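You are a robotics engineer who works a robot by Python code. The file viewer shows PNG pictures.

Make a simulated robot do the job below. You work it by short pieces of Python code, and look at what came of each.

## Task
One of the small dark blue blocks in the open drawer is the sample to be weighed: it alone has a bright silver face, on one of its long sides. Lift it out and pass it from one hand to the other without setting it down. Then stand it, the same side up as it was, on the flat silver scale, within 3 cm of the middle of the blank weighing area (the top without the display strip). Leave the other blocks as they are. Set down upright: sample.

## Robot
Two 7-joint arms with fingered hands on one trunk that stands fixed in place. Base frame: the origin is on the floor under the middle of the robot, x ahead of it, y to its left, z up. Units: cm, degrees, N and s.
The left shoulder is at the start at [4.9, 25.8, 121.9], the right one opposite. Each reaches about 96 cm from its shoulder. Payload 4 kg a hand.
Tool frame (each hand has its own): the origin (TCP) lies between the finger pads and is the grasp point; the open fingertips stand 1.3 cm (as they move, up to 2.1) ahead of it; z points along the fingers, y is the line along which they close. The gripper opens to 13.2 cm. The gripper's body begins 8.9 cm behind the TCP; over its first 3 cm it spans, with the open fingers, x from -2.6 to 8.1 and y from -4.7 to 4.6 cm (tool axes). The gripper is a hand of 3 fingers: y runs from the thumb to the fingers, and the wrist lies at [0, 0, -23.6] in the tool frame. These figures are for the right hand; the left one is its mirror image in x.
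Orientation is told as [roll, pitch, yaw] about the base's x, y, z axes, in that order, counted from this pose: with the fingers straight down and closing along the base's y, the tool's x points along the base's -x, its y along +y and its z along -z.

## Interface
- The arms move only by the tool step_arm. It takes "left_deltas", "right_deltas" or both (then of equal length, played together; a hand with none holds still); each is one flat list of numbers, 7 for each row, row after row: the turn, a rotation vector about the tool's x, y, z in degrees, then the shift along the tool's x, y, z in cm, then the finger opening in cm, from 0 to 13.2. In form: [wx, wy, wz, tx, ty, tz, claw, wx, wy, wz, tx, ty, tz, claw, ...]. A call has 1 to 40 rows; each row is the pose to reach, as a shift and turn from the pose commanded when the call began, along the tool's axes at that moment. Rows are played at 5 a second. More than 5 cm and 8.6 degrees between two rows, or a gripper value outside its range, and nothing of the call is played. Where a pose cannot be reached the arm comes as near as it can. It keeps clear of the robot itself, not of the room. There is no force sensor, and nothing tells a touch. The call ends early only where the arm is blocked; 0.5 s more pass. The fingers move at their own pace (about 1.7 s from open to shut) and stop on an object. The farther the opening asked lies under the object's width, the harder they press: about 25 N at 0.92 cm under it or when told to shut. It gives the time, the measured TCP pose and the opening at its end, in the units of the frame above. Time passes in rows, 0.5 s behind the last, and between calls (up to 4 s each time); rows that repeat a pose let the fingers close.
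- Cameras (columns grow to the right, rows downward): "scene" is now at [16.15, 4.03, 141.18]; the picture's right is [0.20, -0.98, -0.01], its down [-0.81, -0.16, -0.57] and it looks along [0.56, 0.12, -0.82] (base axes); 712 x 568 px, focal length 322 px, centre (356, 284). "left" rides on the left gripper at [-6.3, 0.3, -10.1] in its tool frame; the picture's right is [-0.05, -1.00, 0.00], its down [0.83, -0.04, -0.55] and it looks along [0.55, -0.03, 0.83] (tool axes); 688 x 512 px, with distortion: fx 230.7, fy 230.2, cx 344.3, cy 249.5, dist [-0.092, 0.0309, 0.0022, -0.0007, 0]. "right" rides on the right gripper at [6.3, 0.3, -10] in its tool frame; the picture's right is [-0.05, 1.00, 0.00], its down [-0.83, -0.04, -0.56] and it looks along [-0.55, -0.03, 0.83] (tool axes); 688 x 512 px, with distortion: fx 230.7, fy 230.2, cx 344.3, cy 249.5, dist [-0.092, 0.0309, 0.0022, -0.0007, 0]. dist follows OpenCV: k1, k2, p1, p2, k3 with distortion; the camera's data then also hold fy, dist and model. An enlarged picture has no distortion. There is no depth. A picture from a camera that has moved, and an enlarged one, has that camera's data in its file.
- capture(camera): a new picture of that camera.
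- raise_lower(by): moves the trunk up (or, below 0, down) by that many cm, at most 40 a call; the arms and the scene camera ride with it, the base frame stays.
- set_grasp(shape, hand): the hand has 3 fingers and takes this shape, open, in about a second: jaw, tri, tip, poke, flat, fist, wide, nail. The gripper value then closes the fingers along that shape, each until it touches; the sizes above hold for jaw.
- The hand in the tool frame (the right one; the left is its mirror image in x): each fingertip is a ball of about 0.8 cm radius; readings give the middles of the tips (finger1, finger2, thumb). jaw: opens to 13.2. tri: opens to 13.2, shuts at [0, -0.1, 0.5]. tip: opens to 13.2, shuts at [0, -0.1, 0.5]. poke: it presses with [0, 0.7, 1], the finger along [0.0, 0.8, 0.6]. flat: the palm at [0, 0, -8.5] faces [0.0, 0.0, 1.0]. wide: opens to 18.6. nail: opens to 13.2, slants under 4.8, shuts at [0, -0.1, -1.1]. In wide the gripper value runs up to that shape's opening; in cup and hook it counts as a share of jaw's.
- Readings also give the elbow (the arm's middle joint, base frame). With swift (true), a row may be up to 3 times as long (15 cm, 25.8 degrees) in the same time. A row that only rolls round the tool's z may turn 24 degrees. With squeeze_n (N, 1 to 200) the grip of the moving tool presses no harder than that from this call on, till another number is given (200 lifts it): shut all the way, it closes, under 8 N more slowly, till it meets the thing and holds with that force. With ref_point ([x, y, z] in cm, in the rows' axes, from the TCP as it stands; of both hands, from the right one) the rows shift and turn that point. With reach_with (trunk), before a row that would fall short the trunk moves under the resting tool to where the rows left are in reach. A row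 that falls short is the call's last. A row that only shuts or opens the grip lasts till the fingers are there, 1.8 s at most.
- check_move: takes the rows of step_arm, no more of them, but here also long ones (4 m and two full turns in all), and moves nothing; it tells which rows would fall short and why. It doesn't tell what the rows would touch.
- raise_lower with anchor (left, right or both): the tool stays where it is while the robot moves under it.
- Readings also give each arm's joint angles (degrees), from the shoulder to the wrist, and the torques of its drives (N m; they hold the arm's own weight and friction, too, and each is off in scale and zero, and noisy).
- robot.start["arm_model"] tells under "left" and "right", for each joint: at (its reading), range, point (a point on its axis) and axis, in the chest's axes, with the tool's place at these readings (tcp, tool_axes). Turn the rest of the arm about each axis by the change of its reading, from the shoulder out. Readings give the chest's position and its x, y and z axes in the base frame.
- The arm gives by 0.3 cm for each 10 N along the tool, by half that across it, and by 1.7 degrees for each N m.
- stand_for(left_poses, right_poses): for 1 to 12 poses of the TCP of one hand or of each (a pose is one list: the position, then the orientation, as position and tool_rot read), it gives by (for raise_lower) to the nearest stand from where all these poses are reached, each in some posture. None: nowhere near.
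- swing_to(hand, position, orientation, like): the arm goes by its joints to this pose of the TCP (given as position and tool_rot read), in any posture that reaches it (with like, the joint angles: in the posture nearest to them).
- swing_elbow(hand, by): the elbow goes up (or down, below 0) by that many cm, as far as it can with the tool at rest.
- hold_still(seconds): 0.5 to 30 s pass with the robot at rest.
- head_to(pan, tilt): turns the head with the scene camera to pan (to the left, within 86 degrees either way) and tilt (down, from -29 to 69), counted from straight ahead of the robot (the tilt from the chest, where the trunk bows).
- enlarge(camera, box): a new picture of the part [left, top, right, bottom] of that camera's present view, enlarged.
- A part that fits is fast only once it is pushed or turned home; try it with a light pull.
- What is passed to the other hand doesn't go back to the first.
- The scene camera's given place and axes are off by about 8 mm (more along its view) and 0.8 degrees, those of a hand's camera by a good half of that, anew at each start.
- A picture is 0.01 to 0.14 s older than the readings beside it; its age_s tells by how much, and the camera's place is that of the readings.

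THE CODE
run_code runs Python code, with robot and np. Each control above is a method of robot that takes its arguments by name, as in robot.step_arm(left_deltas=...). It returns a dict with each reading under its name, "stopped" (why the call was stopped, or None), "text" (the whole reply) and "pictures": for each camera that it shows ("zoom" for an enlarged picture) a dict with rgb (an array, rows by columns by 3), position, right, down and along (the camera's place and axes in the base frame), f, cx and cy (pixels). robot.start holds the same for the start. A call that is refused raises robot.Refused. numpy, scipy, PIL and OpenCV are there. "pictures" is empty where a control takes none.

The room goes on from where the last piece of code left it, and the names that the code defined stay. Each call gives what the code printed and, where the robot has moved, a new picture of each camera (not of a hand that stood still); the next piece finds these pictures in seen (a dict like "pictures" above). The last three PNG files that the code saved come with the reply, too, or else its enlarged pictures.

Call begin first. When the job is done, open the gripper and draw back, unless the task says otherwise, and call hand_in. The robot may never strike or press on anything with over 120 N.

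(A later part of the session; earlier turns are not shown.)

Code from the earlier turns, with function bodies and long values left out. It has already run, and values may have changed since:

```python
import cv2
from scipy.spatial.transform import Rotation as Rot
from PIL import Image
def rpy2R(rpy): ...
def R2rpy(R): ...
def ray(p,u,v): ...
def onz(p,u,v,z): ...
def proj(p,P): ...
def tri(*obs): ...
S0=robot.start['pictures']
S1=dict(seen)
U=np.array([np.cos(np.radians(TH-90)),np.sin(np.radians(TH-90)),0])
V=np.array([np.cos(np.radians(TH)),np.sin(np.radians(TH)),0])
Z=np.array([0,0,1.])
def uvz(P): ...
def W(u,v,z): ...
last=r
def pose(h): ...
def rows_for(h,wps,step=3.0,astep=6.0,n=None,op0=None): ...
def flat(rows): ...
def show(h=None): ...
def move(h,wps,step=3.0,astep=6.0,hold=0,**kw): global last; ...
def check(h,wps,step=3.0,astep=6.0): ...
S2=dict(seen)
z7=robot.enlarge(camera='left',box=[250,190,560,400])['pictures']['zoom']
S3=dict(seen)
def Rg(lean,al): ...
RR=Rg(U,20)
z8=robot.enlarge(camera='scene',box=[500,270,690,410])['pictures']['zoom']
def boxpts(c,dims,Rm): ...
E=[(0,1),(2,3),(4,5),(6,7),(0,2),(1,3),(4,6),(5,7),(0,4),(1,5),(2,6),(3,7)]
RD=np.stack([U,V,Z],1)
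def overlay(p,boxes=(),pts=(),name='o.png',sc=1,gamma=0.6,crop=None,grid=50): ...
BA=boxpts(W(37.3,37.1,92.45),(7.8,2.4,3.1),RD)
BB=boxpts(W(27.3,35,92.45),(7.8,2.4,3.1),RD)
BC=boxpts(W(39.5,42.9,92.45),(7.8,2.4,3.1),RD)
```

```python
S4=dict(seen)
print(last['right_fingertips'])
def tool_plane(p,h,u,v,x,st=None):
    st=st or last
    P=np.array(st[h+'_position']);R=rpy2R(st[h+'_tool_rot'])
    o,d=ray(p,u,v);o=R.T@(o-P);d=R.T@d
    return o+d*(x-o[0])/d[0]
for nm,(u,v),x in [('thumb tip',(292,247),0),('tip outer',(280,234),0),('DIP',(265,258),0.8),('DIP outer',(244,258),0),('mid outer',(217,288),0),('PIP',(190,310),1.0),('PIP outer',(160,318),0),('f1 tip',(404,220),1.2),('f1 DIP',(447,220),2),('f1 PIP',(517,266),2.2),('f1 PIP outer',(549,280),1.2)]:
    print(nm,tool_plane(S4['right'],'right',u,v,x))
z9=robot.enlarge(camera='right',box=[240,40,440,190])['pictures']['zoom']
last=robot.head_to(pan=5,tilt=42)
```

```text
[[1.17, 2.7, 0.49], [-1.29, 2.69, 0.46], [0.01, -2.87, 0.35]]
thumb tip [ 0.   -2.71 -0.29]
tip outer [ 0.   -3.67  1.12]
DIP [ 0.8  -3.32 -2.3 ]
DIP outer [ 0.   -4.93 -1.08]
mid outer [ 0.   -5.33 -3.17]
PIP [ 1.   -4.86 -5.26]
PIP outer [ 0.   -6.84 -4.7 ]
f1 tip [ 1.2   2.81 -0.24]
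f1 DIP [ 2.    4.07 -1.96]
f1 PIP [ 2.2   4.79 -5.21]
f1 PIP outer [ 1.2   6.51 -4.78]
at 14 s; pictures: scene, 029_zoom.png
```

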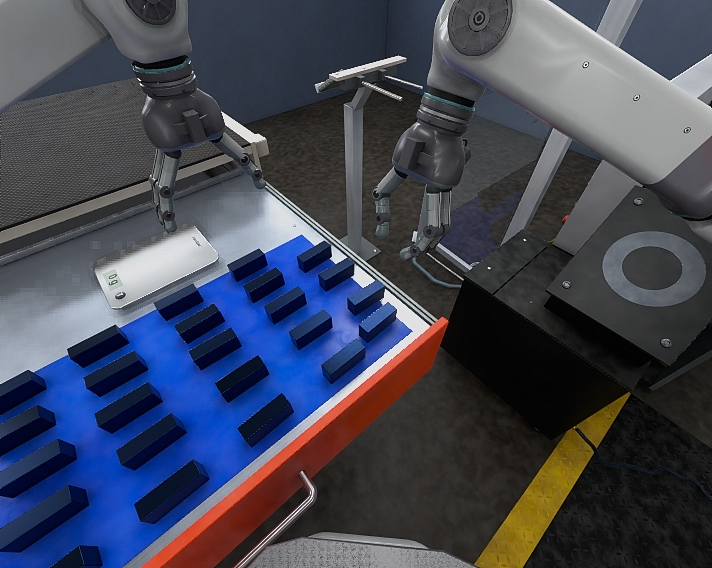

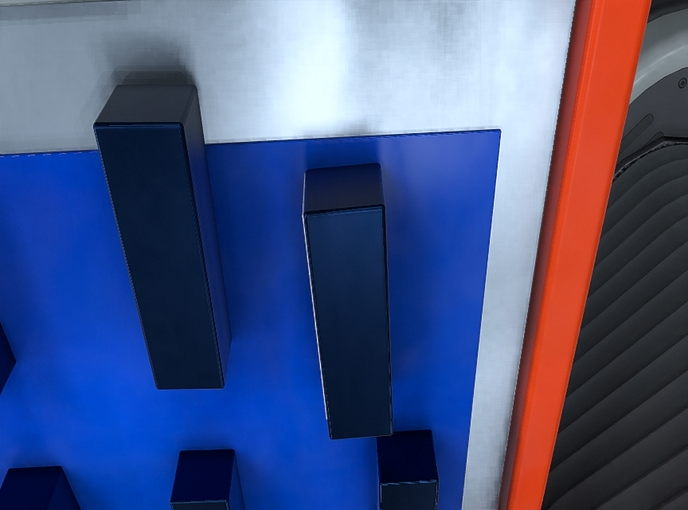

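```python
S5=dict(seen)
for z in (94,93,95):
    print(z,[uvz(onz(z9,u,v,z)) for u,v in [(303,213),(384,206),(393,435),(331,438)]])
move('right',[(W(40,37.1,103),RR,4.0)],step=2)
z10=robot.enlarge(camera='right',box=[220,60,460,240])['pictures']['zoom']
```

```text
94 [array([39.15, 38.26, 94.  ]), array([39.19, 35.92, 94.  ]), array([31.77, 35.73, 94.  ]), array([31.79, 38.04, 94.  ])]
93 [array([38.8 , 38.33, 93.  ]), array([38.85, 35.89, 93.  ]), array([31.11, 35.7 , 93.  ]), array([31.13, 38.1 , 93.  ])]
95 [array([39.49, 38.19, 95.  ]), array([39.53, 35.95, 95.  ]), array([32.43, 35.77, 95.  ]), array([32.45, 37.98, 95.  ])]
stopped: None | 
right pos [54.49, -1.56, 103.08] uvz [ 40.02  37.01 103.08] rot [-0.1, -20.2, 135.7] open 3.84 
  q [85.3, 28.3, -69.1, 99.0, 100.6, -97.1, -154.3] elbow [35.64, -39.59, 117.52]
at 15 s; pictures: scene, right, 033_zoom.png
```

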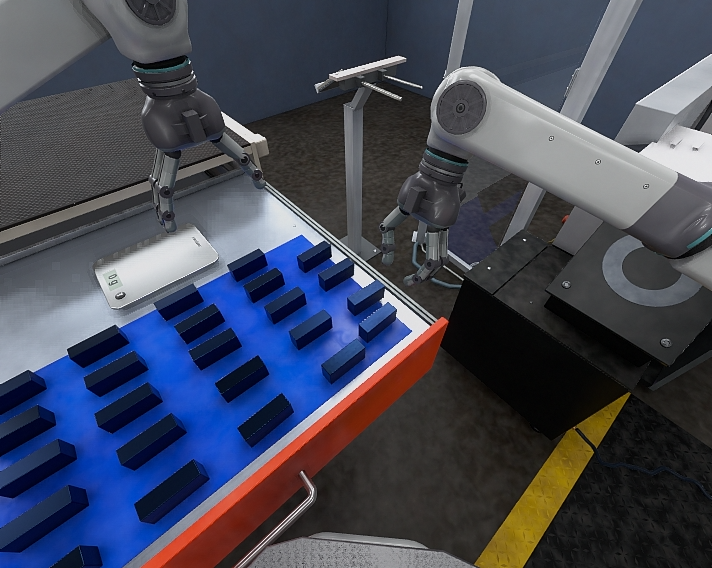

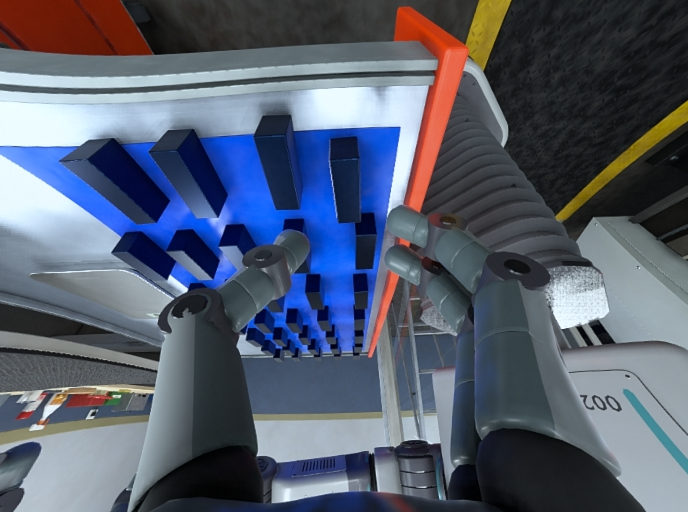

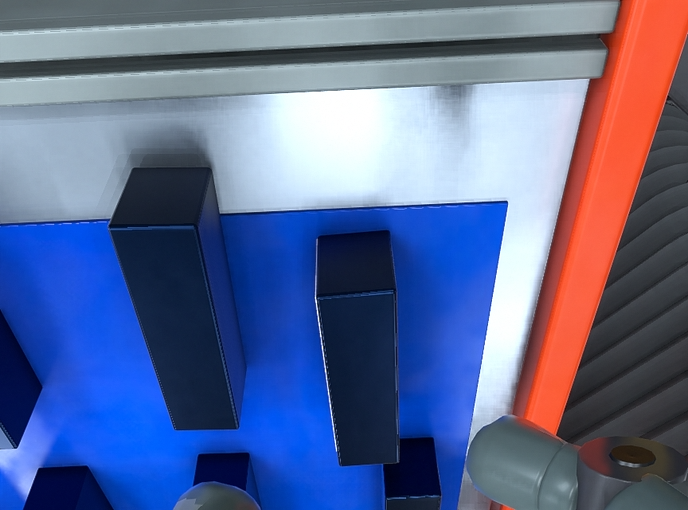

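```python
S6=dict(seen)
prs={'A top back R':((303,213),(315,298)),'A top front R':((385,206),(397,290)),'A top front L':((393,435),(399,463)),'A top back L':((331,438),(340,465)),
'A bot back R':((305,170),(317,236)),'A bot front R':((379,163),(389,231)),
'C top front R':((183,123),(196,225)),'C top back R':((94,125),(108,227)),'C top front L':((224,388),(238,429)),'C bot front R':((196,85),(211,167)),
'mat corner':((500,129),(507,201))}
for k,(a_,b_) in prs.items():
    X,e=tri((z9,*a_),(z10,*b_));print(k,uvz(X),e)
X,e=tri((S4['right'],417,6),(S6['right'],437,60));print('wall',uvz(X),e)
X,e=tri((S0['right'],299,180),(S6['right'],467,48));print('front corner',uvz(X),e)
X,e=tri((z7,386,251),(z10,315,298));print('A top back R (left+right cams)',uvz(X),e)
X,e=tri((z7,308,251),(z10,340,465));print('A top back L (left+right cams)',uvz(X),e)
print(last['right_fingertips'])
```

```text
A top back R [39.47 38.21 94.93] [0.02, 0.02]
A top front R [39.41 35.9  94.66] [0.01, 0.01]
A top front L [32.22 35.76 94.68] [0.0, 0.0]
A top back L [32.22 38.01 94.65] [0.01, 0.01]
A bot back R [39.4  38.25 91.41] [0.01, 0.01]
A bot front R [39.47 35.97 91.48] [0.01, 0.01]
C top front R [41.6  41.06 94.77] [0.02, 0.02]
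C top back R [41.69 43.31 94.82] [0.01, 0.01]
C top front L [34.4  41.47 94.74] [0.01, 0.01]
C bot front R [41.6  41.11 91.46] [0.01, 0.01]
mat corner [40.01 32.3  91.09] [0.0, 0.0]
wall [44.84 30.6  91.82] [0.02, 0.02]
front corner [45.35 28.94 91.84] [0.11, 0.11]
A top back R (left+right cams) [38.43 38.36 93.32] [0.01, 0.01]
A top back L (left+right cams) [31.66 38.25 93.87] [0.28, 0.28]
[[1.17, 2.7, 0.49], [-1.29, 2.69, 0.46], [0.01, -2.87, 0.35]]
at 15 s; pictures: none, as the robot has not moved
```

```python
a_=np.radians(1.5);UA=np.cos(a_)*U+np.sin(a_)*V;VA=np.cross(Z,UA)
RR=Rg(UA,20)
move('right',[(W(37.85,37.05,97.2),RR,3.3)],step=1.5,hold=2)
print(last['right_fingertips'])
z11=robot.enlarge(camera='right',box=[220,120,460,300])['pictures']['zoom']
z12=robot.enlarge(camera='scene',box=[330,250,460,354])['pictures']['zoom']
z13=robot.enlarge(camera='left',box=[360,240,500,344])['pictures']['zoom']
```

```text
stopped: None | 
right pos [53.03, 0.2, 97.03] uvz [37.75 37.25 97.03] rot [-0.1, -19.7, 137.0] open 3.4 
  q [81.5, 27.6, -73.4, 101.0, 96.0, -92.4, -155.0] elbow [35.59, -38.77, 115.26]
[[1.27, 2.44, 0.54], [-1.18, 2.41, 0.5], [-0.03, -2.51, 0.36]]
at 17 s; pictures: scene, right, 036_zoom.png, 037_zoom.png, 038_zoom.png
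```

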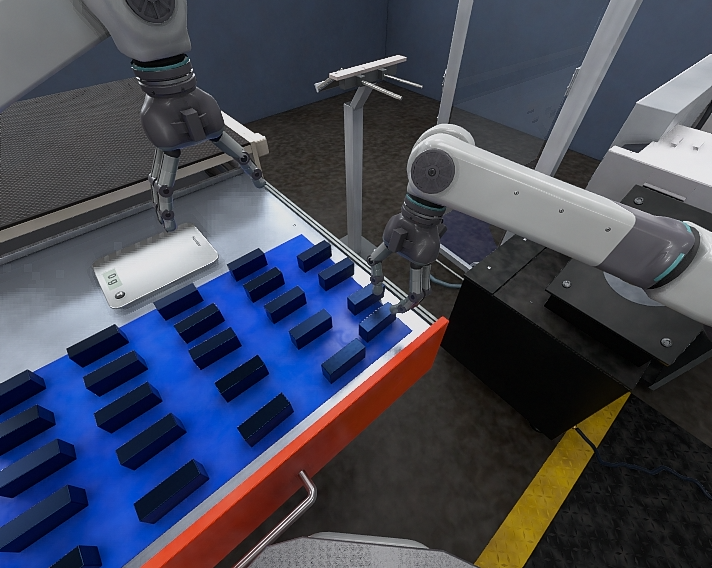

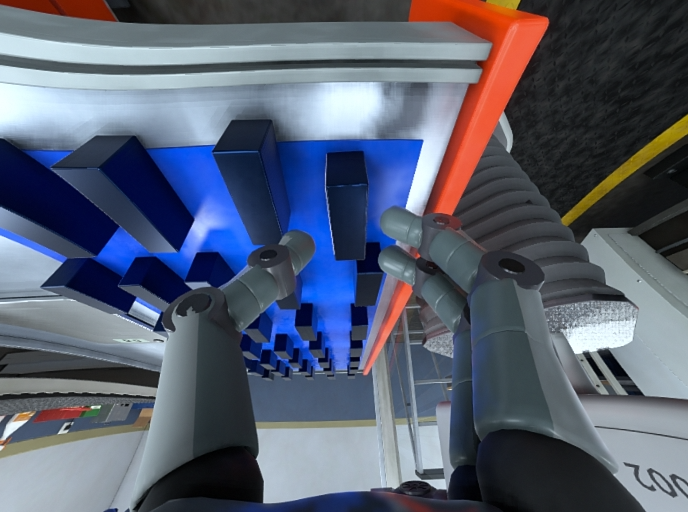

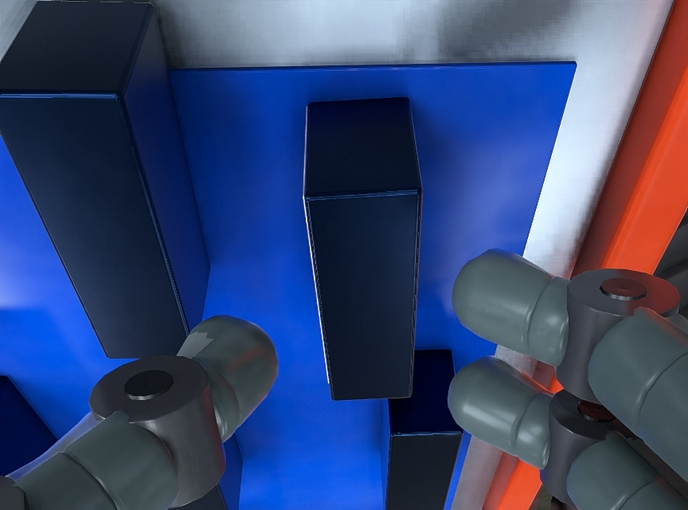

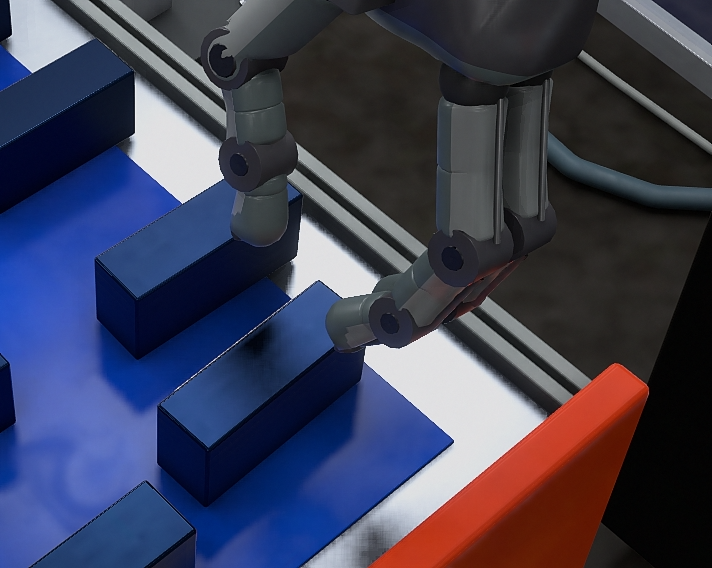

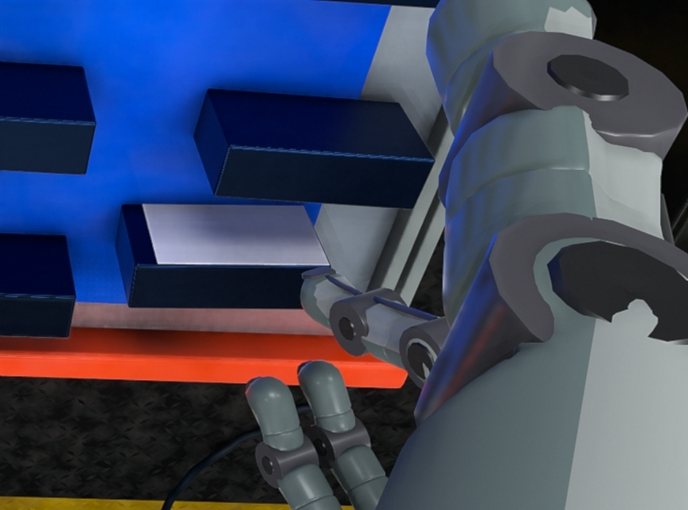

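```python
S7=dict(seen)
def tips(h,st=None):
    st=st or last
    P=np.array(st[h+'_position']);R=rpy2R(st[h+'_tool_rot'])
    return np.array([P+R@np.array(t) for t in st[h+'_fingertips']])
T=tips('right');print([uvz(t) for t in T])
for nm,p in (('right',z11),('scene',z12),('left',z13)): print(nm,proj(p,T).round(0).tolist())
def ballov(p,T,name,boxes=()):
    im=(255*(p['rgb']/255.)**0.6).astype(np.uint8).copy()
    for t in T:
        q=proj(p,t)[0];dep=(t-np.array(p['position']))@np.array(p['along'])
        cv2.circle(im,(int(q[0]),int(q[1])),int(p['f']*0.8/dep),(255,0,0),1,cv2.LINE_AA)
    for B in boxes:
        q=proj(p,B)
        for i,j in E: cv2.line(im,tuple(int(round(x)) for x in q[i]),tuple(int(round(x)) for x in q[j]),(255,255,0),1,cv2.LINE_AA)
    Image.fromarray(im).save(name)
for k,(a_,b_,c_) in {'A top back R':((303,213),(315,298),(304,197)),'A top front R':((385,206),(397,290),(421,190)),'A top front L':((393,435),(399,463),(412,398)),'A top back L':((331,438),(340,465),(333,400)),'A bot front R':((379,163),(389,231),(408,97))}.items():
    X,e=tri((z9,*a_),(z10,*b_),(z11,*c_));print(k,uvz(X),e)
RA=np.stack([UA,VA,Z],1)
BA=boxpts(W(35.8,36.97,93.05),(7.2,2.3,3.3),RA)
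ballov(z11,T,'o1.png',[BA]);ballov(z12,T,'o2.png',[BA]);ballov(z13,T,'o3.png',[BA])
```

```text
[array([38.82, 34.83, 96.09]), array([36.53, 34.81, 96.95]), array([37.54, 39.75, 96.71])]
right [[485.0, 269.0], [476.0, 379.0], [229.0, 345.0]]
scene [[389.0, 297.0], [343.0, 318.0], [260.0, 217.0]]
left [[340.0, 387.0], [286.0, 405.0], [347.0, 305.0]]
A top back R [39.31 38.22 94.55] [0.02, 0.08, 0.06]
A top front R [39.31 35.9  94.4 ] [0.02, 0.05, 0.03]
A top front L [32.01 35.73 94.4 ] [0.03, 0.06, 0.05]
A top back L [32.03 38.01 94.41] [0.02, 0.05, 0.04]
A bot front R [39.37 35.96 91.17] [0.01, 0.05, 0.05]
at 17 s; pictures: o1.png, o2.png, o3.png
```

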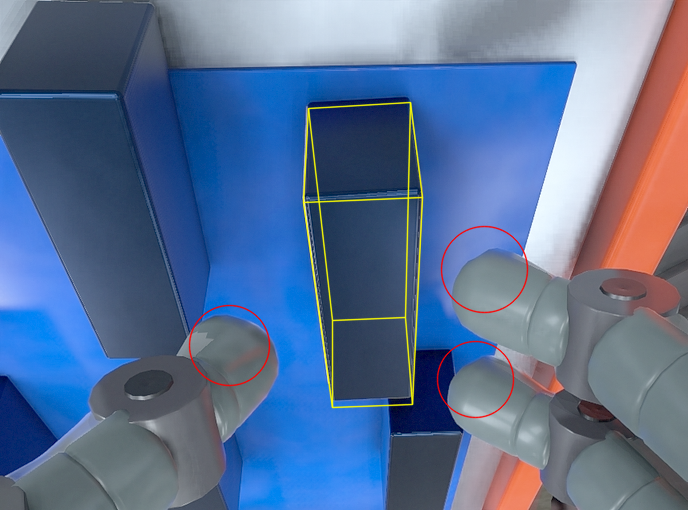

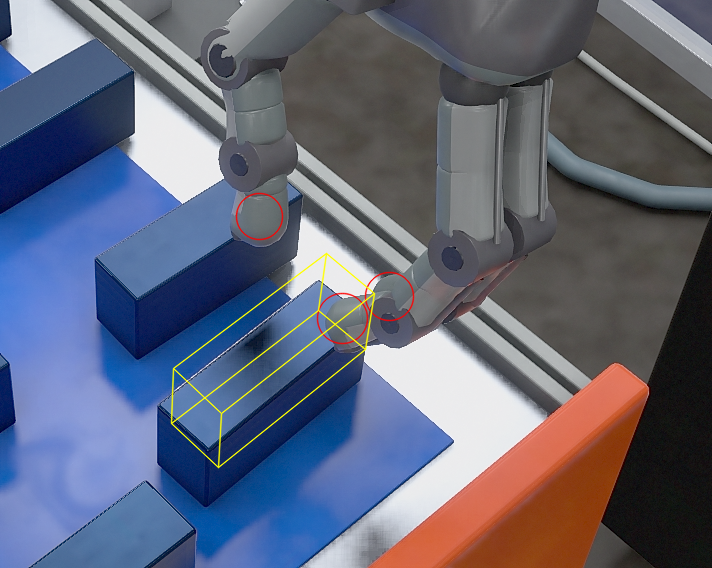

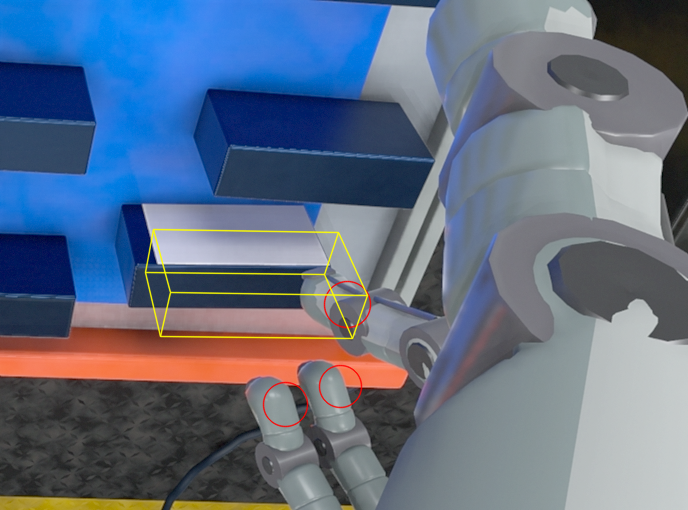

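```python
os_=np.array([5,7]);ol=np.array([-20,-18]);orr=np.array([9,17])
for k,(a_,b_,c_) in {'back R':((319,281),(329,265),(304,197)),'back L':((158,404),(156,264),(333,400)),'front L':((208,450),(129,306),(412,398))}.items():
    X,e=tri((z12,*(a_-os_)),(z13,*(b_-ol)),(z11,*(c_-orr)));print(k,uvz(X),e)
```

```text
back R [39.04 38.25 93.86] [0.1, 0.24, 0.25]
back L [32.   38.14 93.86] [0.62, 0.61, 0.16]
front L [31.76 35.74 93.75] [0.29, 0.36, 0.24]
at 17 s; pictures: none, as the robot has not moved
```

```python
move('right',[(W(37.6,37.0,96.5),RR,3.3),(W(37.6,37.0,94.4),RR,3.3)],step=0.8,hold=2)
z11=robot.enlarge(camera='right',box=[220,140,460,320])['pictures']['zoom']
z12=robot.enlarge(camera='scene',box=[330,260,440,348])['pictures']['zoom']
z13=robot.enlarge(camera='left',box=[360,245,476,331])['pictures']['zoom']
```

```text
stopped: None | 
right pos [52.66, 0.09, 94.65] uvz [37.56 36.91 94.65] rot [0.1, -20.3, 137.1] open 3.4 
  q [79.2, 27.7, -74.4, 100.8, 94.4, -90.7, -156.0] elbow [34.89, -38.85, 113.85]
at 19 s; pictures: scene, right, 041_zoom.png, 042_zoom.png, 043_zoom.png
```

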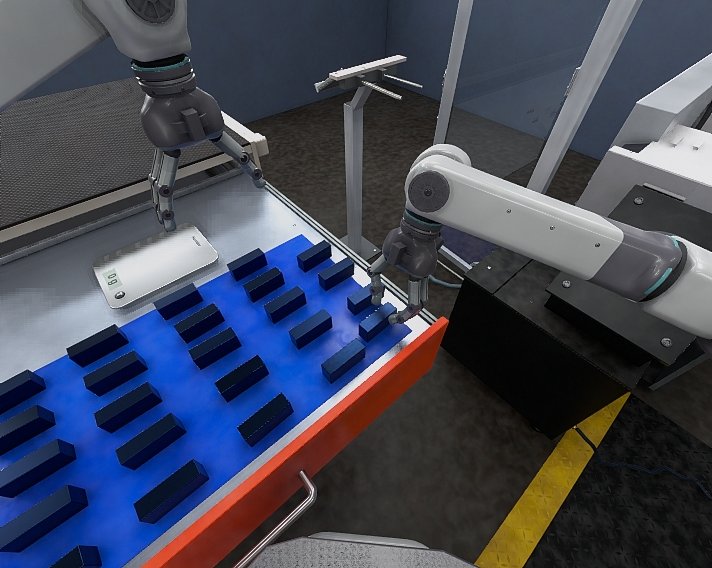

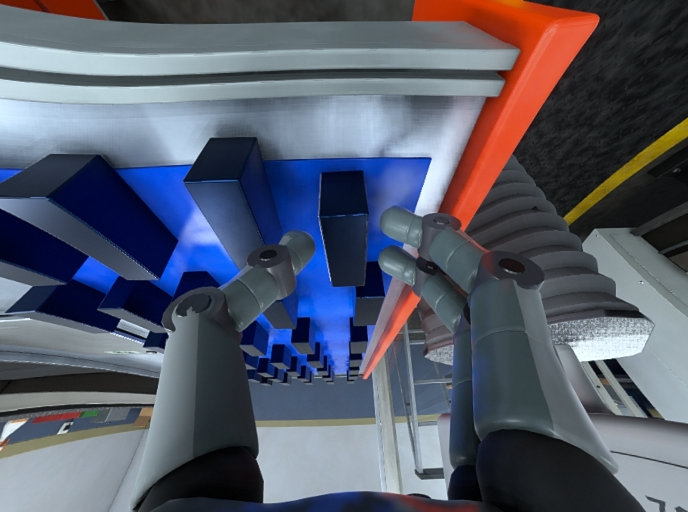

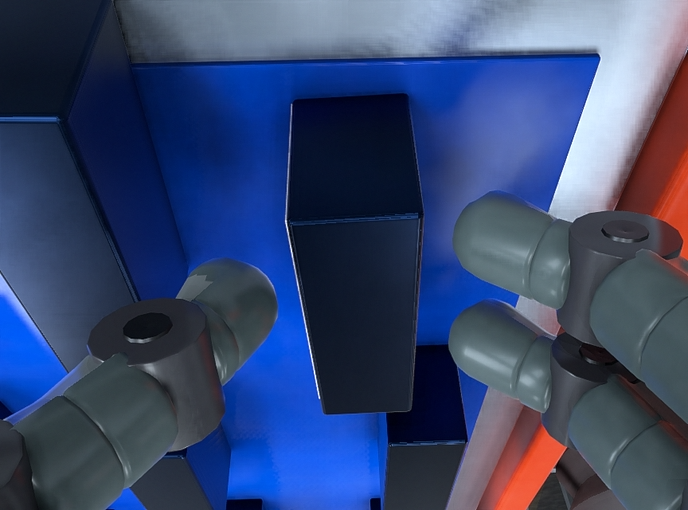

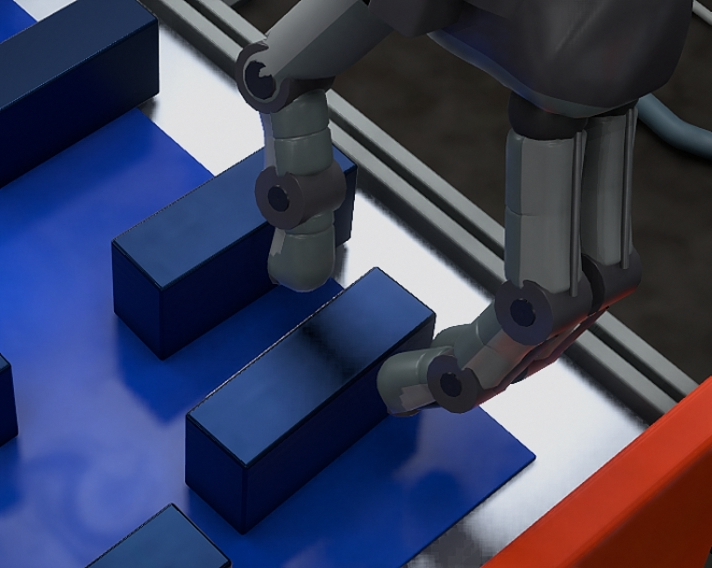

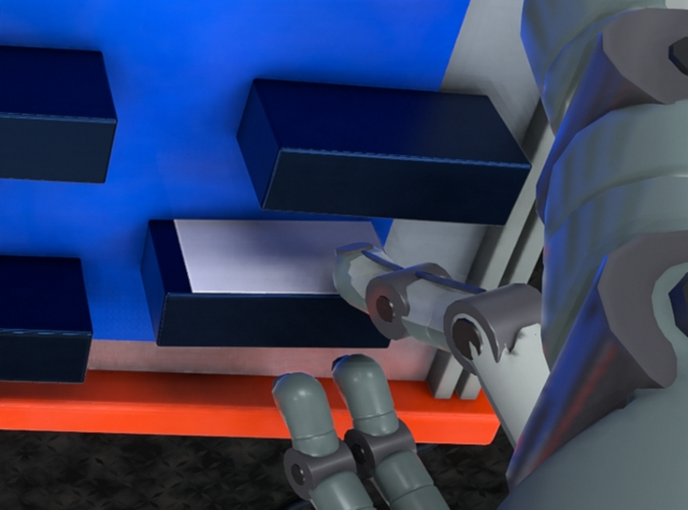

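```python
move('right',[(W(37.56,36.97,93.05),RR,3.3)],step=0.5,hold=2)
z11=robot.enlarge(camera='right',box=[220,140,460,320])['pictures']['zoom']
z12=robot.enlarge(camera='scene',box=[330,260,440,348])['pictures']['zoom']
z13=robot.enlarge(camera='left',box=[360,245,476,331])['pictures']['zoom']
```

```text
stopped: None | 
right pos [52.7, 0.08, 92.95] uvz [37.6  36.93 92.95] rot [-0.1, -20.0, 137.2] open 3.4 
  q [78.0, 27.7, -75.3, 100.6, 92.7, -89.5, -156.6] elbow [34.94, -38.77, 113.26]
at 20 s; pictures: scene, right, 046_zoom.png, 047_zoom.png, 048_zoom.png
```

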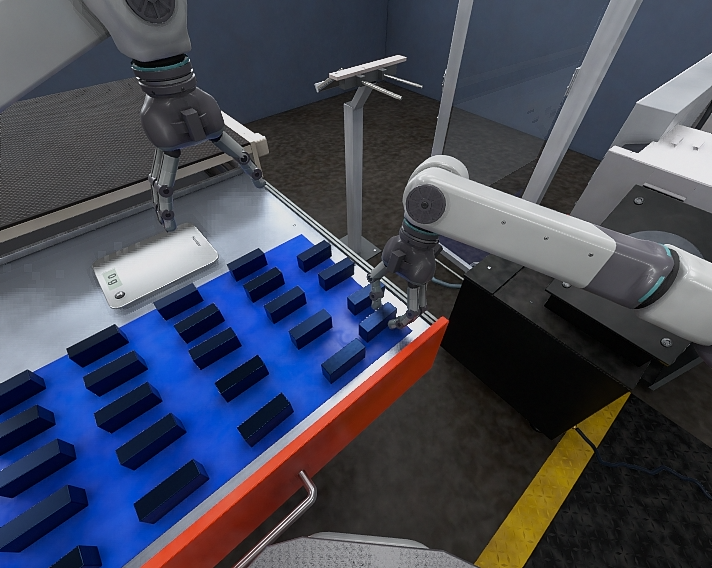

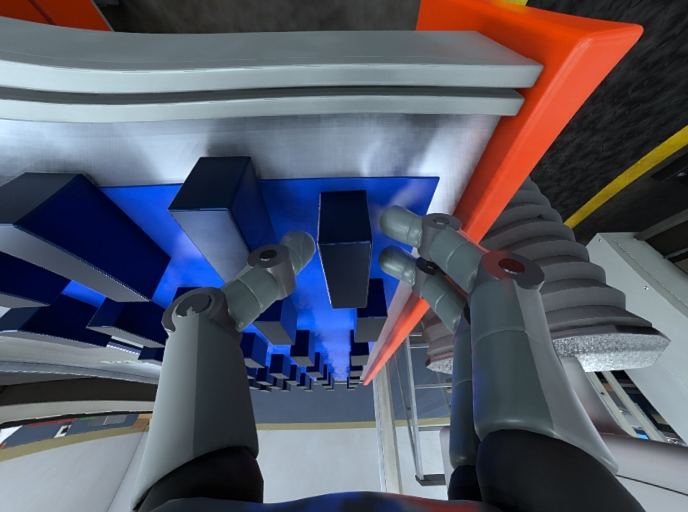

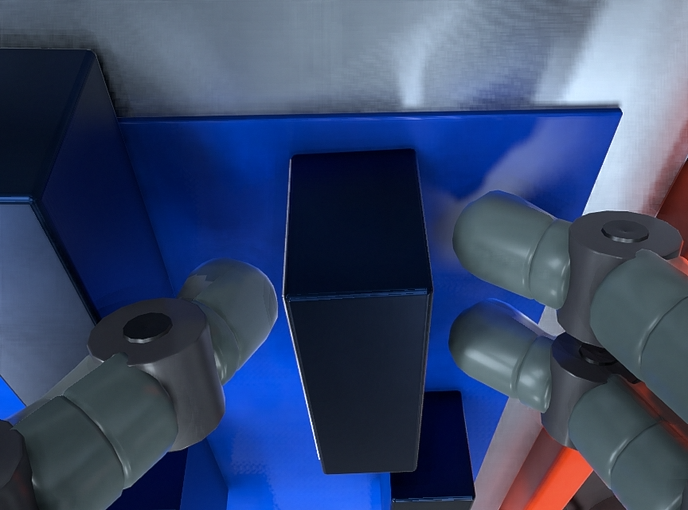

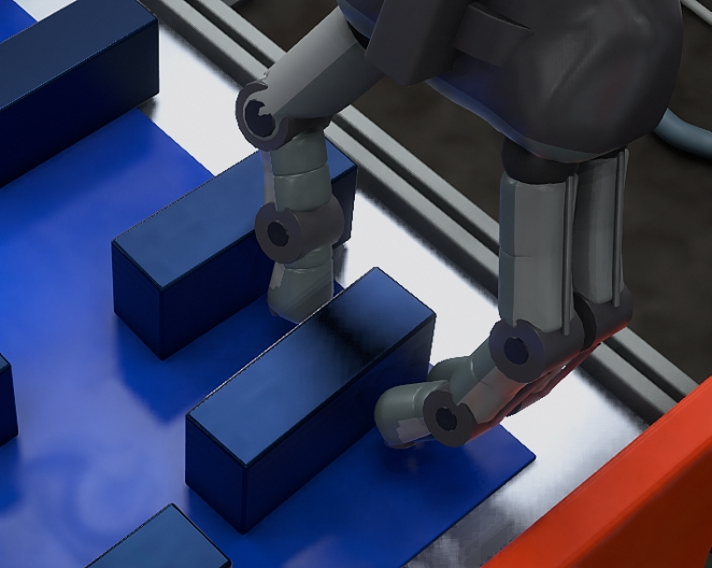

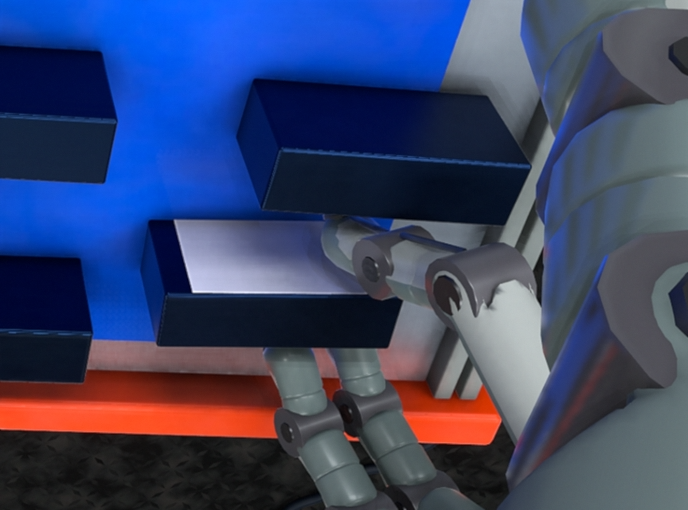

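```python
def grip(h,vals,**kw):
    global last
    last=robot.step_arm(**{h+'_deltas':flat([[0,0,0,0,0,0,v] for v in vals])},**kw)
    print('stopped:',last['stopped'],'|',last['text'].split('time:')[0]);show(h);print(last[h+'_fingertips'])
grip('right',[2.8,2.4,0,0,0,0],squeeze_n=20)
GR=dict(last)
z11=robot.enlarge(camera='right',box=[220,140,460,320])['pictures']['zoom']
z12=robot.enlarge(camera='scene',box=[330,260,440,348])['pictures']['zoom']
z13=robot.enlarge(camera='left',box=[360,245,476,331])['pictures']['zoom']
```

```text
stopped: None | 
right pos [52.7, 0.1, 92.95] uvz [37.58 36.94 92.95] rot [-0.1, -20.0, 137.2] open 2.39 
  q [78.0, 27.7, -75.3, 100.6, 92.7, -89.5, -156.6] elbow [34.94, -38.77, 113.26]
[[1.15, 1.79, 0.48], [-1.21, 1.86, 0.45], [0.01, -1.71, 0.27]]
at 22 s; pictures: scene, right, 051_zoom.png, 052_zoom.png, 053_zoom.png
```

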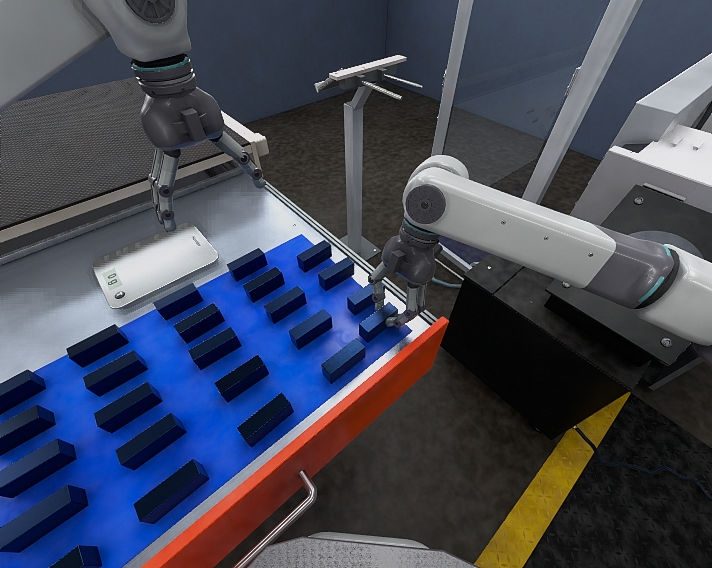

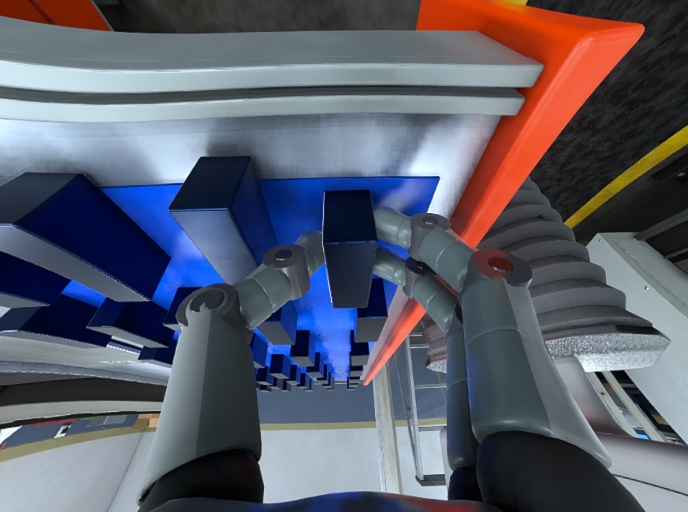

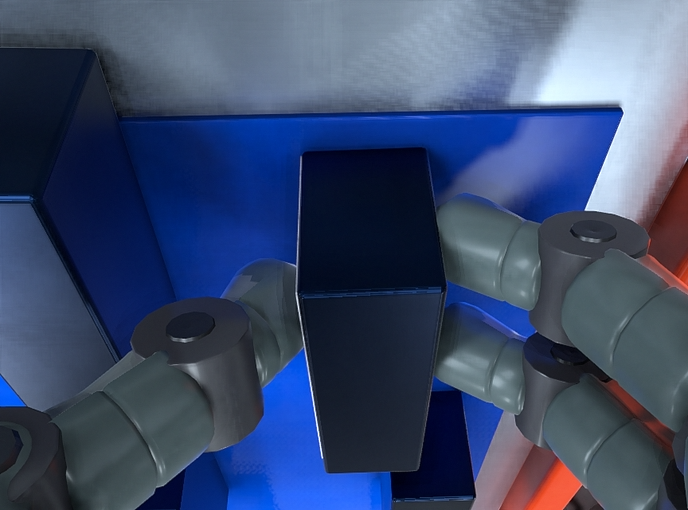

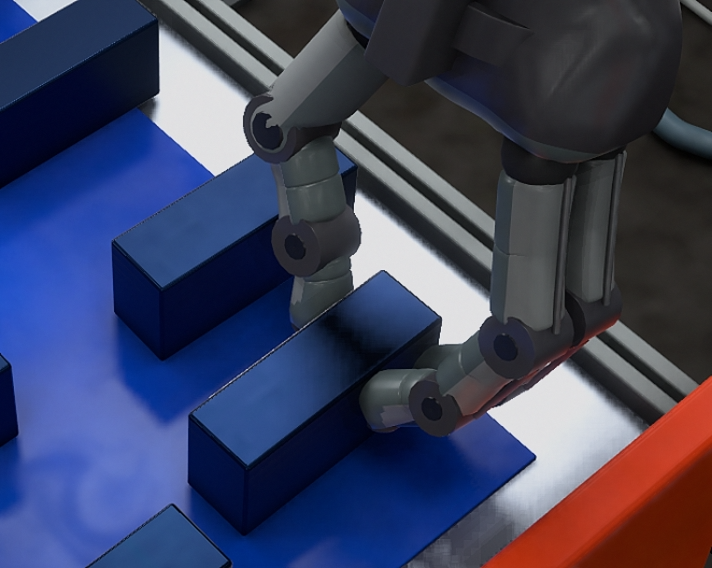

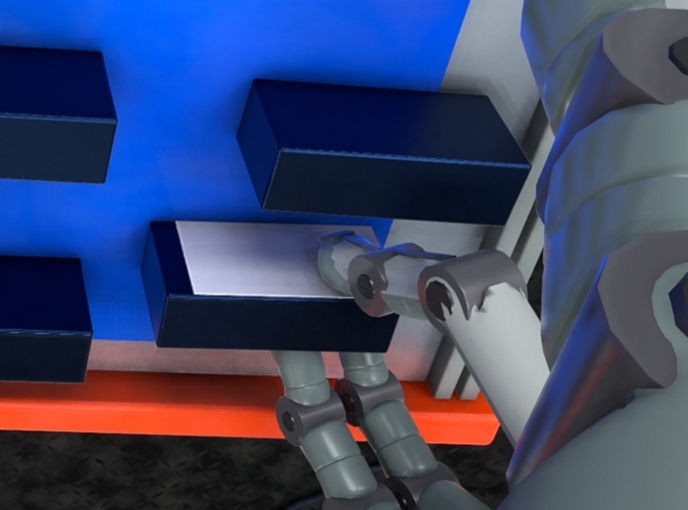

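```python
zg=z11
p,R=pose('right')
move('right',[(p+[0,0,4],None,0)],step=0.7)
p,R=pose('right')
move('right',[(p+[0,0,8],None,0)],step=1.5,hold=1)
print(last['right_fingertips'])
z11=robot.enlarge(camera='right',box=[220,140,460,320])['pictures']['zoom']
```

```text
stopped: None | 
right pos [52.73, 0.17, 96.97] uvz [37.56 37.01 96.97] rot [-0.1, -19.9, 137.3] open 2.39 
  q [81.3, 27.9, -73.4, 101.8, 96.1, -92.2, -154.7] elbow [35.25, -39.28, 115.09]
stopped: None | 
right pos [52.6, 0.3, 104.84] uvz [ 37.37  37.02 104.84] rot [-0.1, -19.9, 137.3] open 0.02 
  q [87.2, 27.0, -68.8, 101.3, 102.4, -98.0, -151.6] elbow [36.01, -38.6, 118.5]
[[1.18, 0.63, 0.44], [-1.11, 0.69, 0.52], [0.05, -0.63, 0.45]]
at 25 s; pictures: scene, right, 057_zoom.png
```

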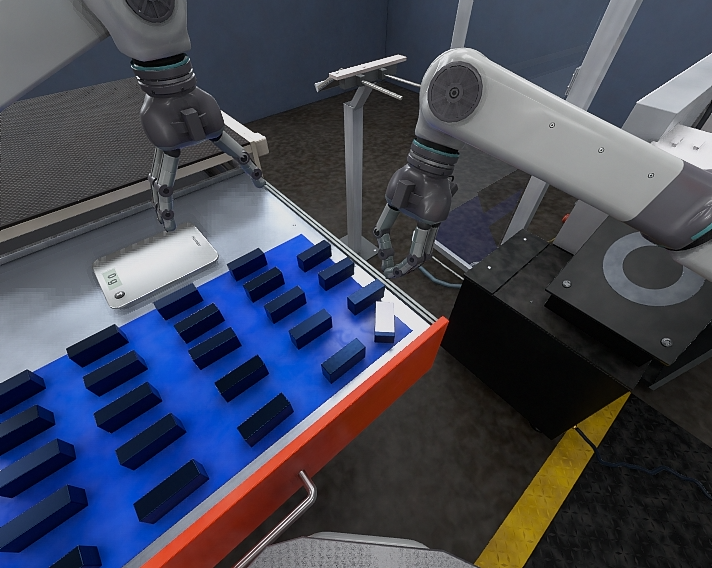

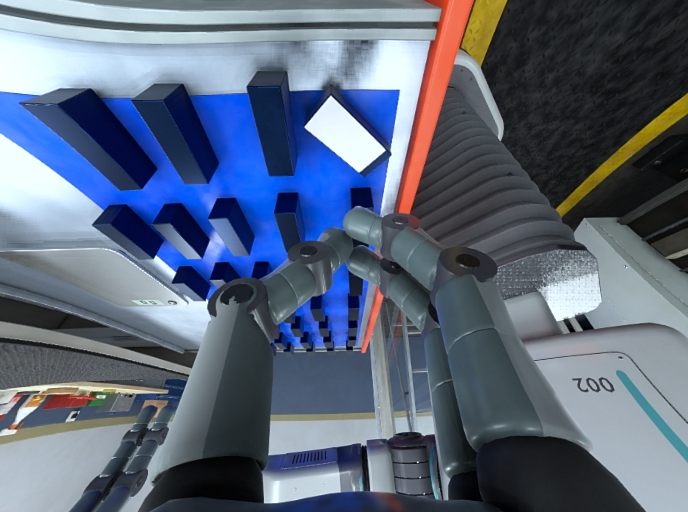

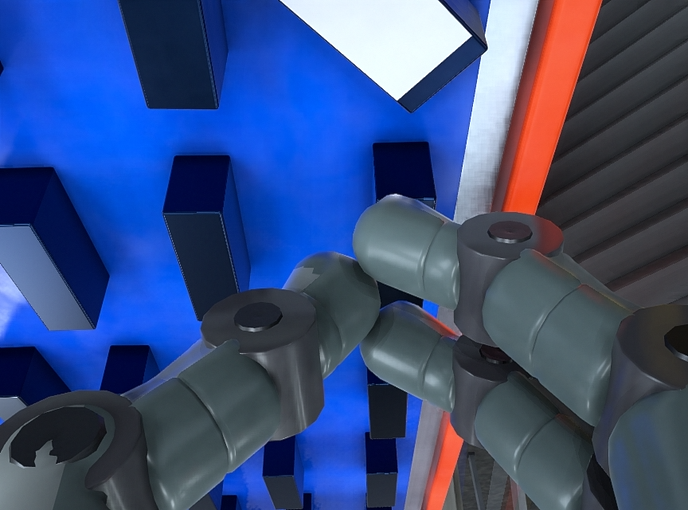

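```python
import os
S8=dict(seen)
print(sorted(f for f in os.listdir('.') if f.endswith('.png'))[-24:])
za=robot.enlarge(camera='right',box=[270,60,430,180])['pictures']['zoom']
zb=robot.enlarge(camera='scene',box=[330,270,440,358])['pictures']['zoom']
zc=robot.enlarge(camera='left',box=[360,245,476,331])['pictures']['zoom']
```

```text
['o1.png', 'o2.png', 'o3.png']
at 25 s; pictures: 059_zoom.png, 060_zoom.png, 061_zoom.png
```

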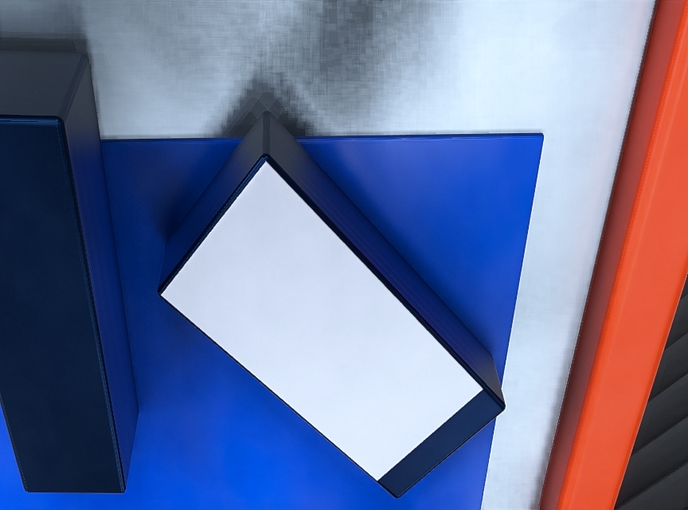

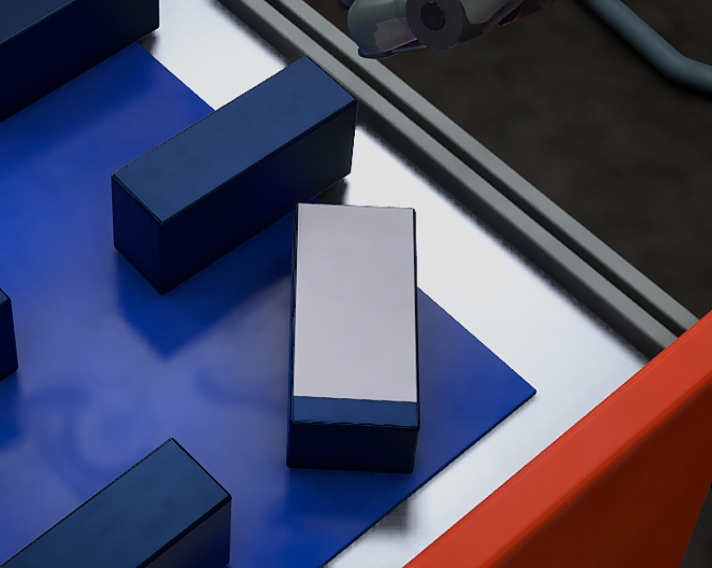

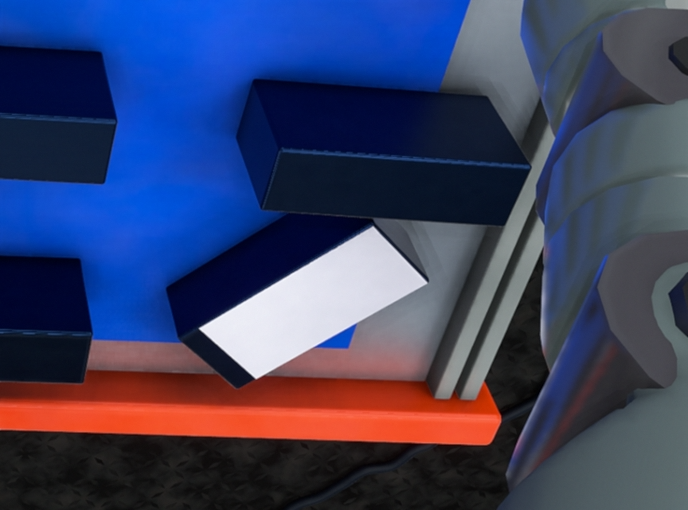

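```python
zt=90.8+2.35
for nm,(a_,b_,c_) in {'farR':((266,157),(415,208),(428,281)),'farL':((160,293),(297,203),(373,222)),'nearL':((397,497),(291,423),(183,339)),'nearR':((505,406),(419,427),(240,388))}.items():
    X,e=tri((zb,*(a_*0+b_ if False else np.array(b_)-os_*1.18)),(zc,*(np.array(c_)-ol*1.2)),(za,*(np.array(a_)-orr*1.0)))
    print(nm,X,uvz(X),e,'| right only',onz(za,*a_,zt+0.35))
Rd=rpy2R([0,0,0])
c=check('right',[(np.array([51.2,0.3,106]),Rd,5.0)],astep=7)
```

```text
farR [55.29 -1.22 92.87] [40.35 37.81 92.87] [0.1, 0.22, 0.25] | right only [55.37 -1.35 93.5 ]
farL [55.25  2.2  92.84] [37.93 40.23 92.84] [0.23, 0.26, 0.29] | right only [55.33  1.94 93.5 ]
nearL [47.92  1.98 92.7 ] [32.85 34.94 92.7 ] [0.4, 0.42, 0.29] | right only [48.16  1.84 93.5 ]
nearR [47.99 -1.44 92.68] [35.3  32.55 92.68] [0.24, 0.28, 0.23] | right only [48.21 -1.48 93.5 ]
every row is in reach
right fingertips at the last pose, as now bent (base frame): [[50.2, 0.7, 105.6], [52.6, 0.7, 105.6], [51.4, -0.5, 105.7]]
at 25 s; pictures: scene
```

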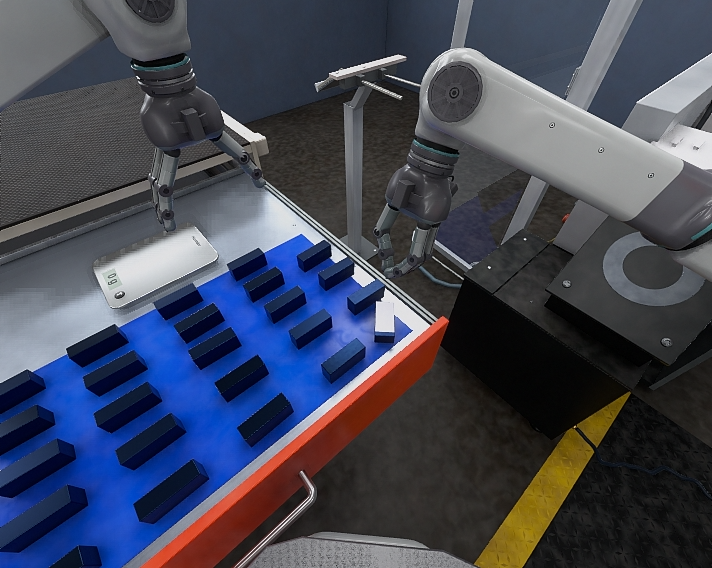

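```python
from scipy.optimize import least_squares
AM=robot.start['arm_model']
def fk(h,q,st=None):
    st=st or last
    m=AM[h];Rm=np.eye(3);t=np.zeros(3);pts=[]
    for i in range(7):
        a=np.array(m['axis'][i]);p=np.array(m['point'][i]);pts.append(Rm@p+t)
        Ri=Rot.from_rotvec(a/np.linalg.norm(a)*np.radians(q[i]-m['at'][i])).as_matrix()
        t=Rm@(p-Ri@p)+t;Rm=Rm@Ri
    C=np.array(st['chest axes']).T;c=np.array(st['chest position'])
    return c+C@(Rm@np.array(m['tcp'])+t), C@Rm@np.array(m['tool_axes']).T, np.array([c+C@p for p in pts])
for h in('left','right'):
    P,R,pts=fk(h,last[h+'_joint angles']);print(P,last[h+'_position'],R2rpy(R),last[h+'_tool_rot'])
def ik(h,P,R,q0):
    rg=np.array(AM[h]['range'])
    def f(q):
        p,r,_=fk(h,q)
        return np.r_[p-P,Rot.from_matrix(r.T@R).as_rotvec(degrees=True)*.5,(q-q0)*0.002]
    s=least_squares(f,np.clip(q0,rg[:,0]+1,rg[:,1]-1),bounds=(rg[:,0],rg[:,1]))
    return s.x,np.linalg.norm(s.fun[:6]),fk(h,s.x)[2][3]
def handover(H,psi,lean,beta):
    # right tool: yaw psi, rolled so that the thumb side turns up by 'lean'
    Rr=rpy2R([0,0,psi])@Rot.from_euler('x',lean,degrees=True).as_matrix()
    Xb,Yb,Zb=-Rr[:,0],-Rr[:,2],-Rr[:,1]
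    b=np.radians(beta);zl=-(np.cos(b)*Zb+np.sin(b)*Xb);yl=-Yb
    return Rr,np.stack([np.cross(yl,zl),yl,zl],1),np.stack([Xb,Yb,Zb],1)
qr=np.array(last['right_joint angles']);ql=np.array(last['left_joint angles'])
for psi in (120,135,150):
  for lean in (-45,45,60):
    H=np.array([45,12,108.]);Rr,Rl,Rb=handover(H,psi,lean,28)
    if Rb[2,2]<0: continue
    print(psi,lean,'up',Rb[:,2],'\n   R',*ik('right',H,Rr,qr),'\n   L',*ik('left',H,Rl,ql))
print('place',*ik('left',np.array([63,47,94.5]),Rg(-U,28),ql))
print('pick',*ik('right',np.array([51.6,0.3,92]),Rd,np.r_[qr[:6],-20]))
```

```text
[ 55.87  25.69 113.37] [57.84, 27.48, 112.13] [-0.39 -1.75 45.72] [-0.4, -0.5, 45.8]
[ 50.83  -1.44 105.55] [52.6, 0.3, 104.84] [ -1.54 -19.75 137.83] [-0.1, -19.9, 137.3]
120 45 up [0.61 0.35 0.71] 
   R [  80.05   15.97  -83.19  130.7    34.68  -93.28 -103.52] 0.0013344797518413862 [ 37.13 -32.21 113.15] 
   L [ 61.45  52.61 -50.89  98.58 -59.64  87.25 -97.03] 0.001340247723689091 [ 24.5   51.27 111.01]
120 60 up [0.43 0.25 0.87] 
   R [  72.27   18.62  -89.14  133.26    9.19  -88.81 -102.8 ] 0.0017692216309673106 [ 35.17 -33.72 108.7 ] 
   L [ 69.81  57.05 -57.09 105.65 -66.84  82.04 -97.5 ] 0.0014044586752546397 [ 24.14  52.83 114.58]
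135 45 up [0.5  0.5  0.71] 
   R [  75.94   21.8   -78.22  132.52   39.16  -82.59 -120.78] 0.0012991602773223514 [ 35.71 -35.62 111.41] 
   L [ 61.44  62.35 -54.11 108.03 -59.07  71.73 -87.62] 0.001705853073770796 [ 20.7   54.67 113.5 ]
135 60 up [0.35 0.35 0.87] 
   R [  62.98   25.23  -79.58  135.77   14.42  -73.94 -121.96] 0.0018388487168288937 [ 31.92 -37.54 105.05] 
   L [ 72.97  64.11 -61.59 113.28 -69.19  70.57 -83.56] 0.0015457231057015666 [ 21.36  55.11 116.8 ]
150 45 up [0.35 0.61 0.71] 
   R [  73.92   26.26  -73.38  131.92   49.67  -73.01 -139.29] 0.0011434306703449013 [ 34.58 -38.19 110.9 ] 
   L [ 68.18  71.85 -63.84 117.26 -60.56  55.54 -76.03] 0.0020344299992389814 [ 17.22  57.16 117.27]
150 60 up [0.25 0.43 0.87] 
   R [  58.2    29.7   -70.48  135.83   30.16  -61.87 -142.21] 0.0016728726123816176 [ 29.85 -40.11 103.9 ] 
   L [ 78.8   69.27 -67.48 120.36 -75.31  61.58 -65.8 ] 0.0015405647404912095 [ 19.29  56.5  119.01]
place [  71.66   71.23  -70.64   71.13  -74.22   64.73 -141.59] 0.002201334957609227 [ 17.79  56.96 117.51]
pick [ 82.78  21.13 -85.62 103.71  77.47 -92.45  -8.18] 0.00037503379330737605 [ 36.81 -35.19 114.73]
at 25 s; pictures: none, as the robot has not moved
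```

```python
Rd=rpy2R([0,0,1.2])
move('right',[(np.array([51.4,0.3,105]),Rd,4.6)],astep=7)
zd=robot.enlarge(camera='right',box=[240,60,460,225])['pictures']['zoom']
move('right',[(np.array([51.4,0.3,96.5]),Rd,4.6)],step=1.5,hold=2)
print(last['right_fingertips'])
ze=robot.enlarge(camera='right',box=[220,120,460,300])['pictures']['zoom']
```

```text
stopped: None | 
right pos [51.49, 0.13, 105.0] uvz [ 36.7   36.12 105.  ] rot [-0.1, 0.1, 0.9] open 4.54 
  q [95.9, 25.5, -79.2, 110.8, 92.5, -99.1, -5.4] elbow [36.31, -37.54, 122.69]
stopped: None | 
right pos [51.5, 0.36, 96.58] uvz [36.54 36.29 96.58] rot [0.1, 0.1, 1.5] open 4.54 
  q [90.2, 25.8, -85.9, 111.2, 84.4, -92.3, -6.4] elbow [36.43, -37.71, 118.98]
[[1.17, 3.04, 0.52], [-1.12, 3.05, 0.51], [-0.04, -3.2, 0.45]]
at 31 s; pictures: scene, right, 065_zoom.png, 067_zoom.png
```

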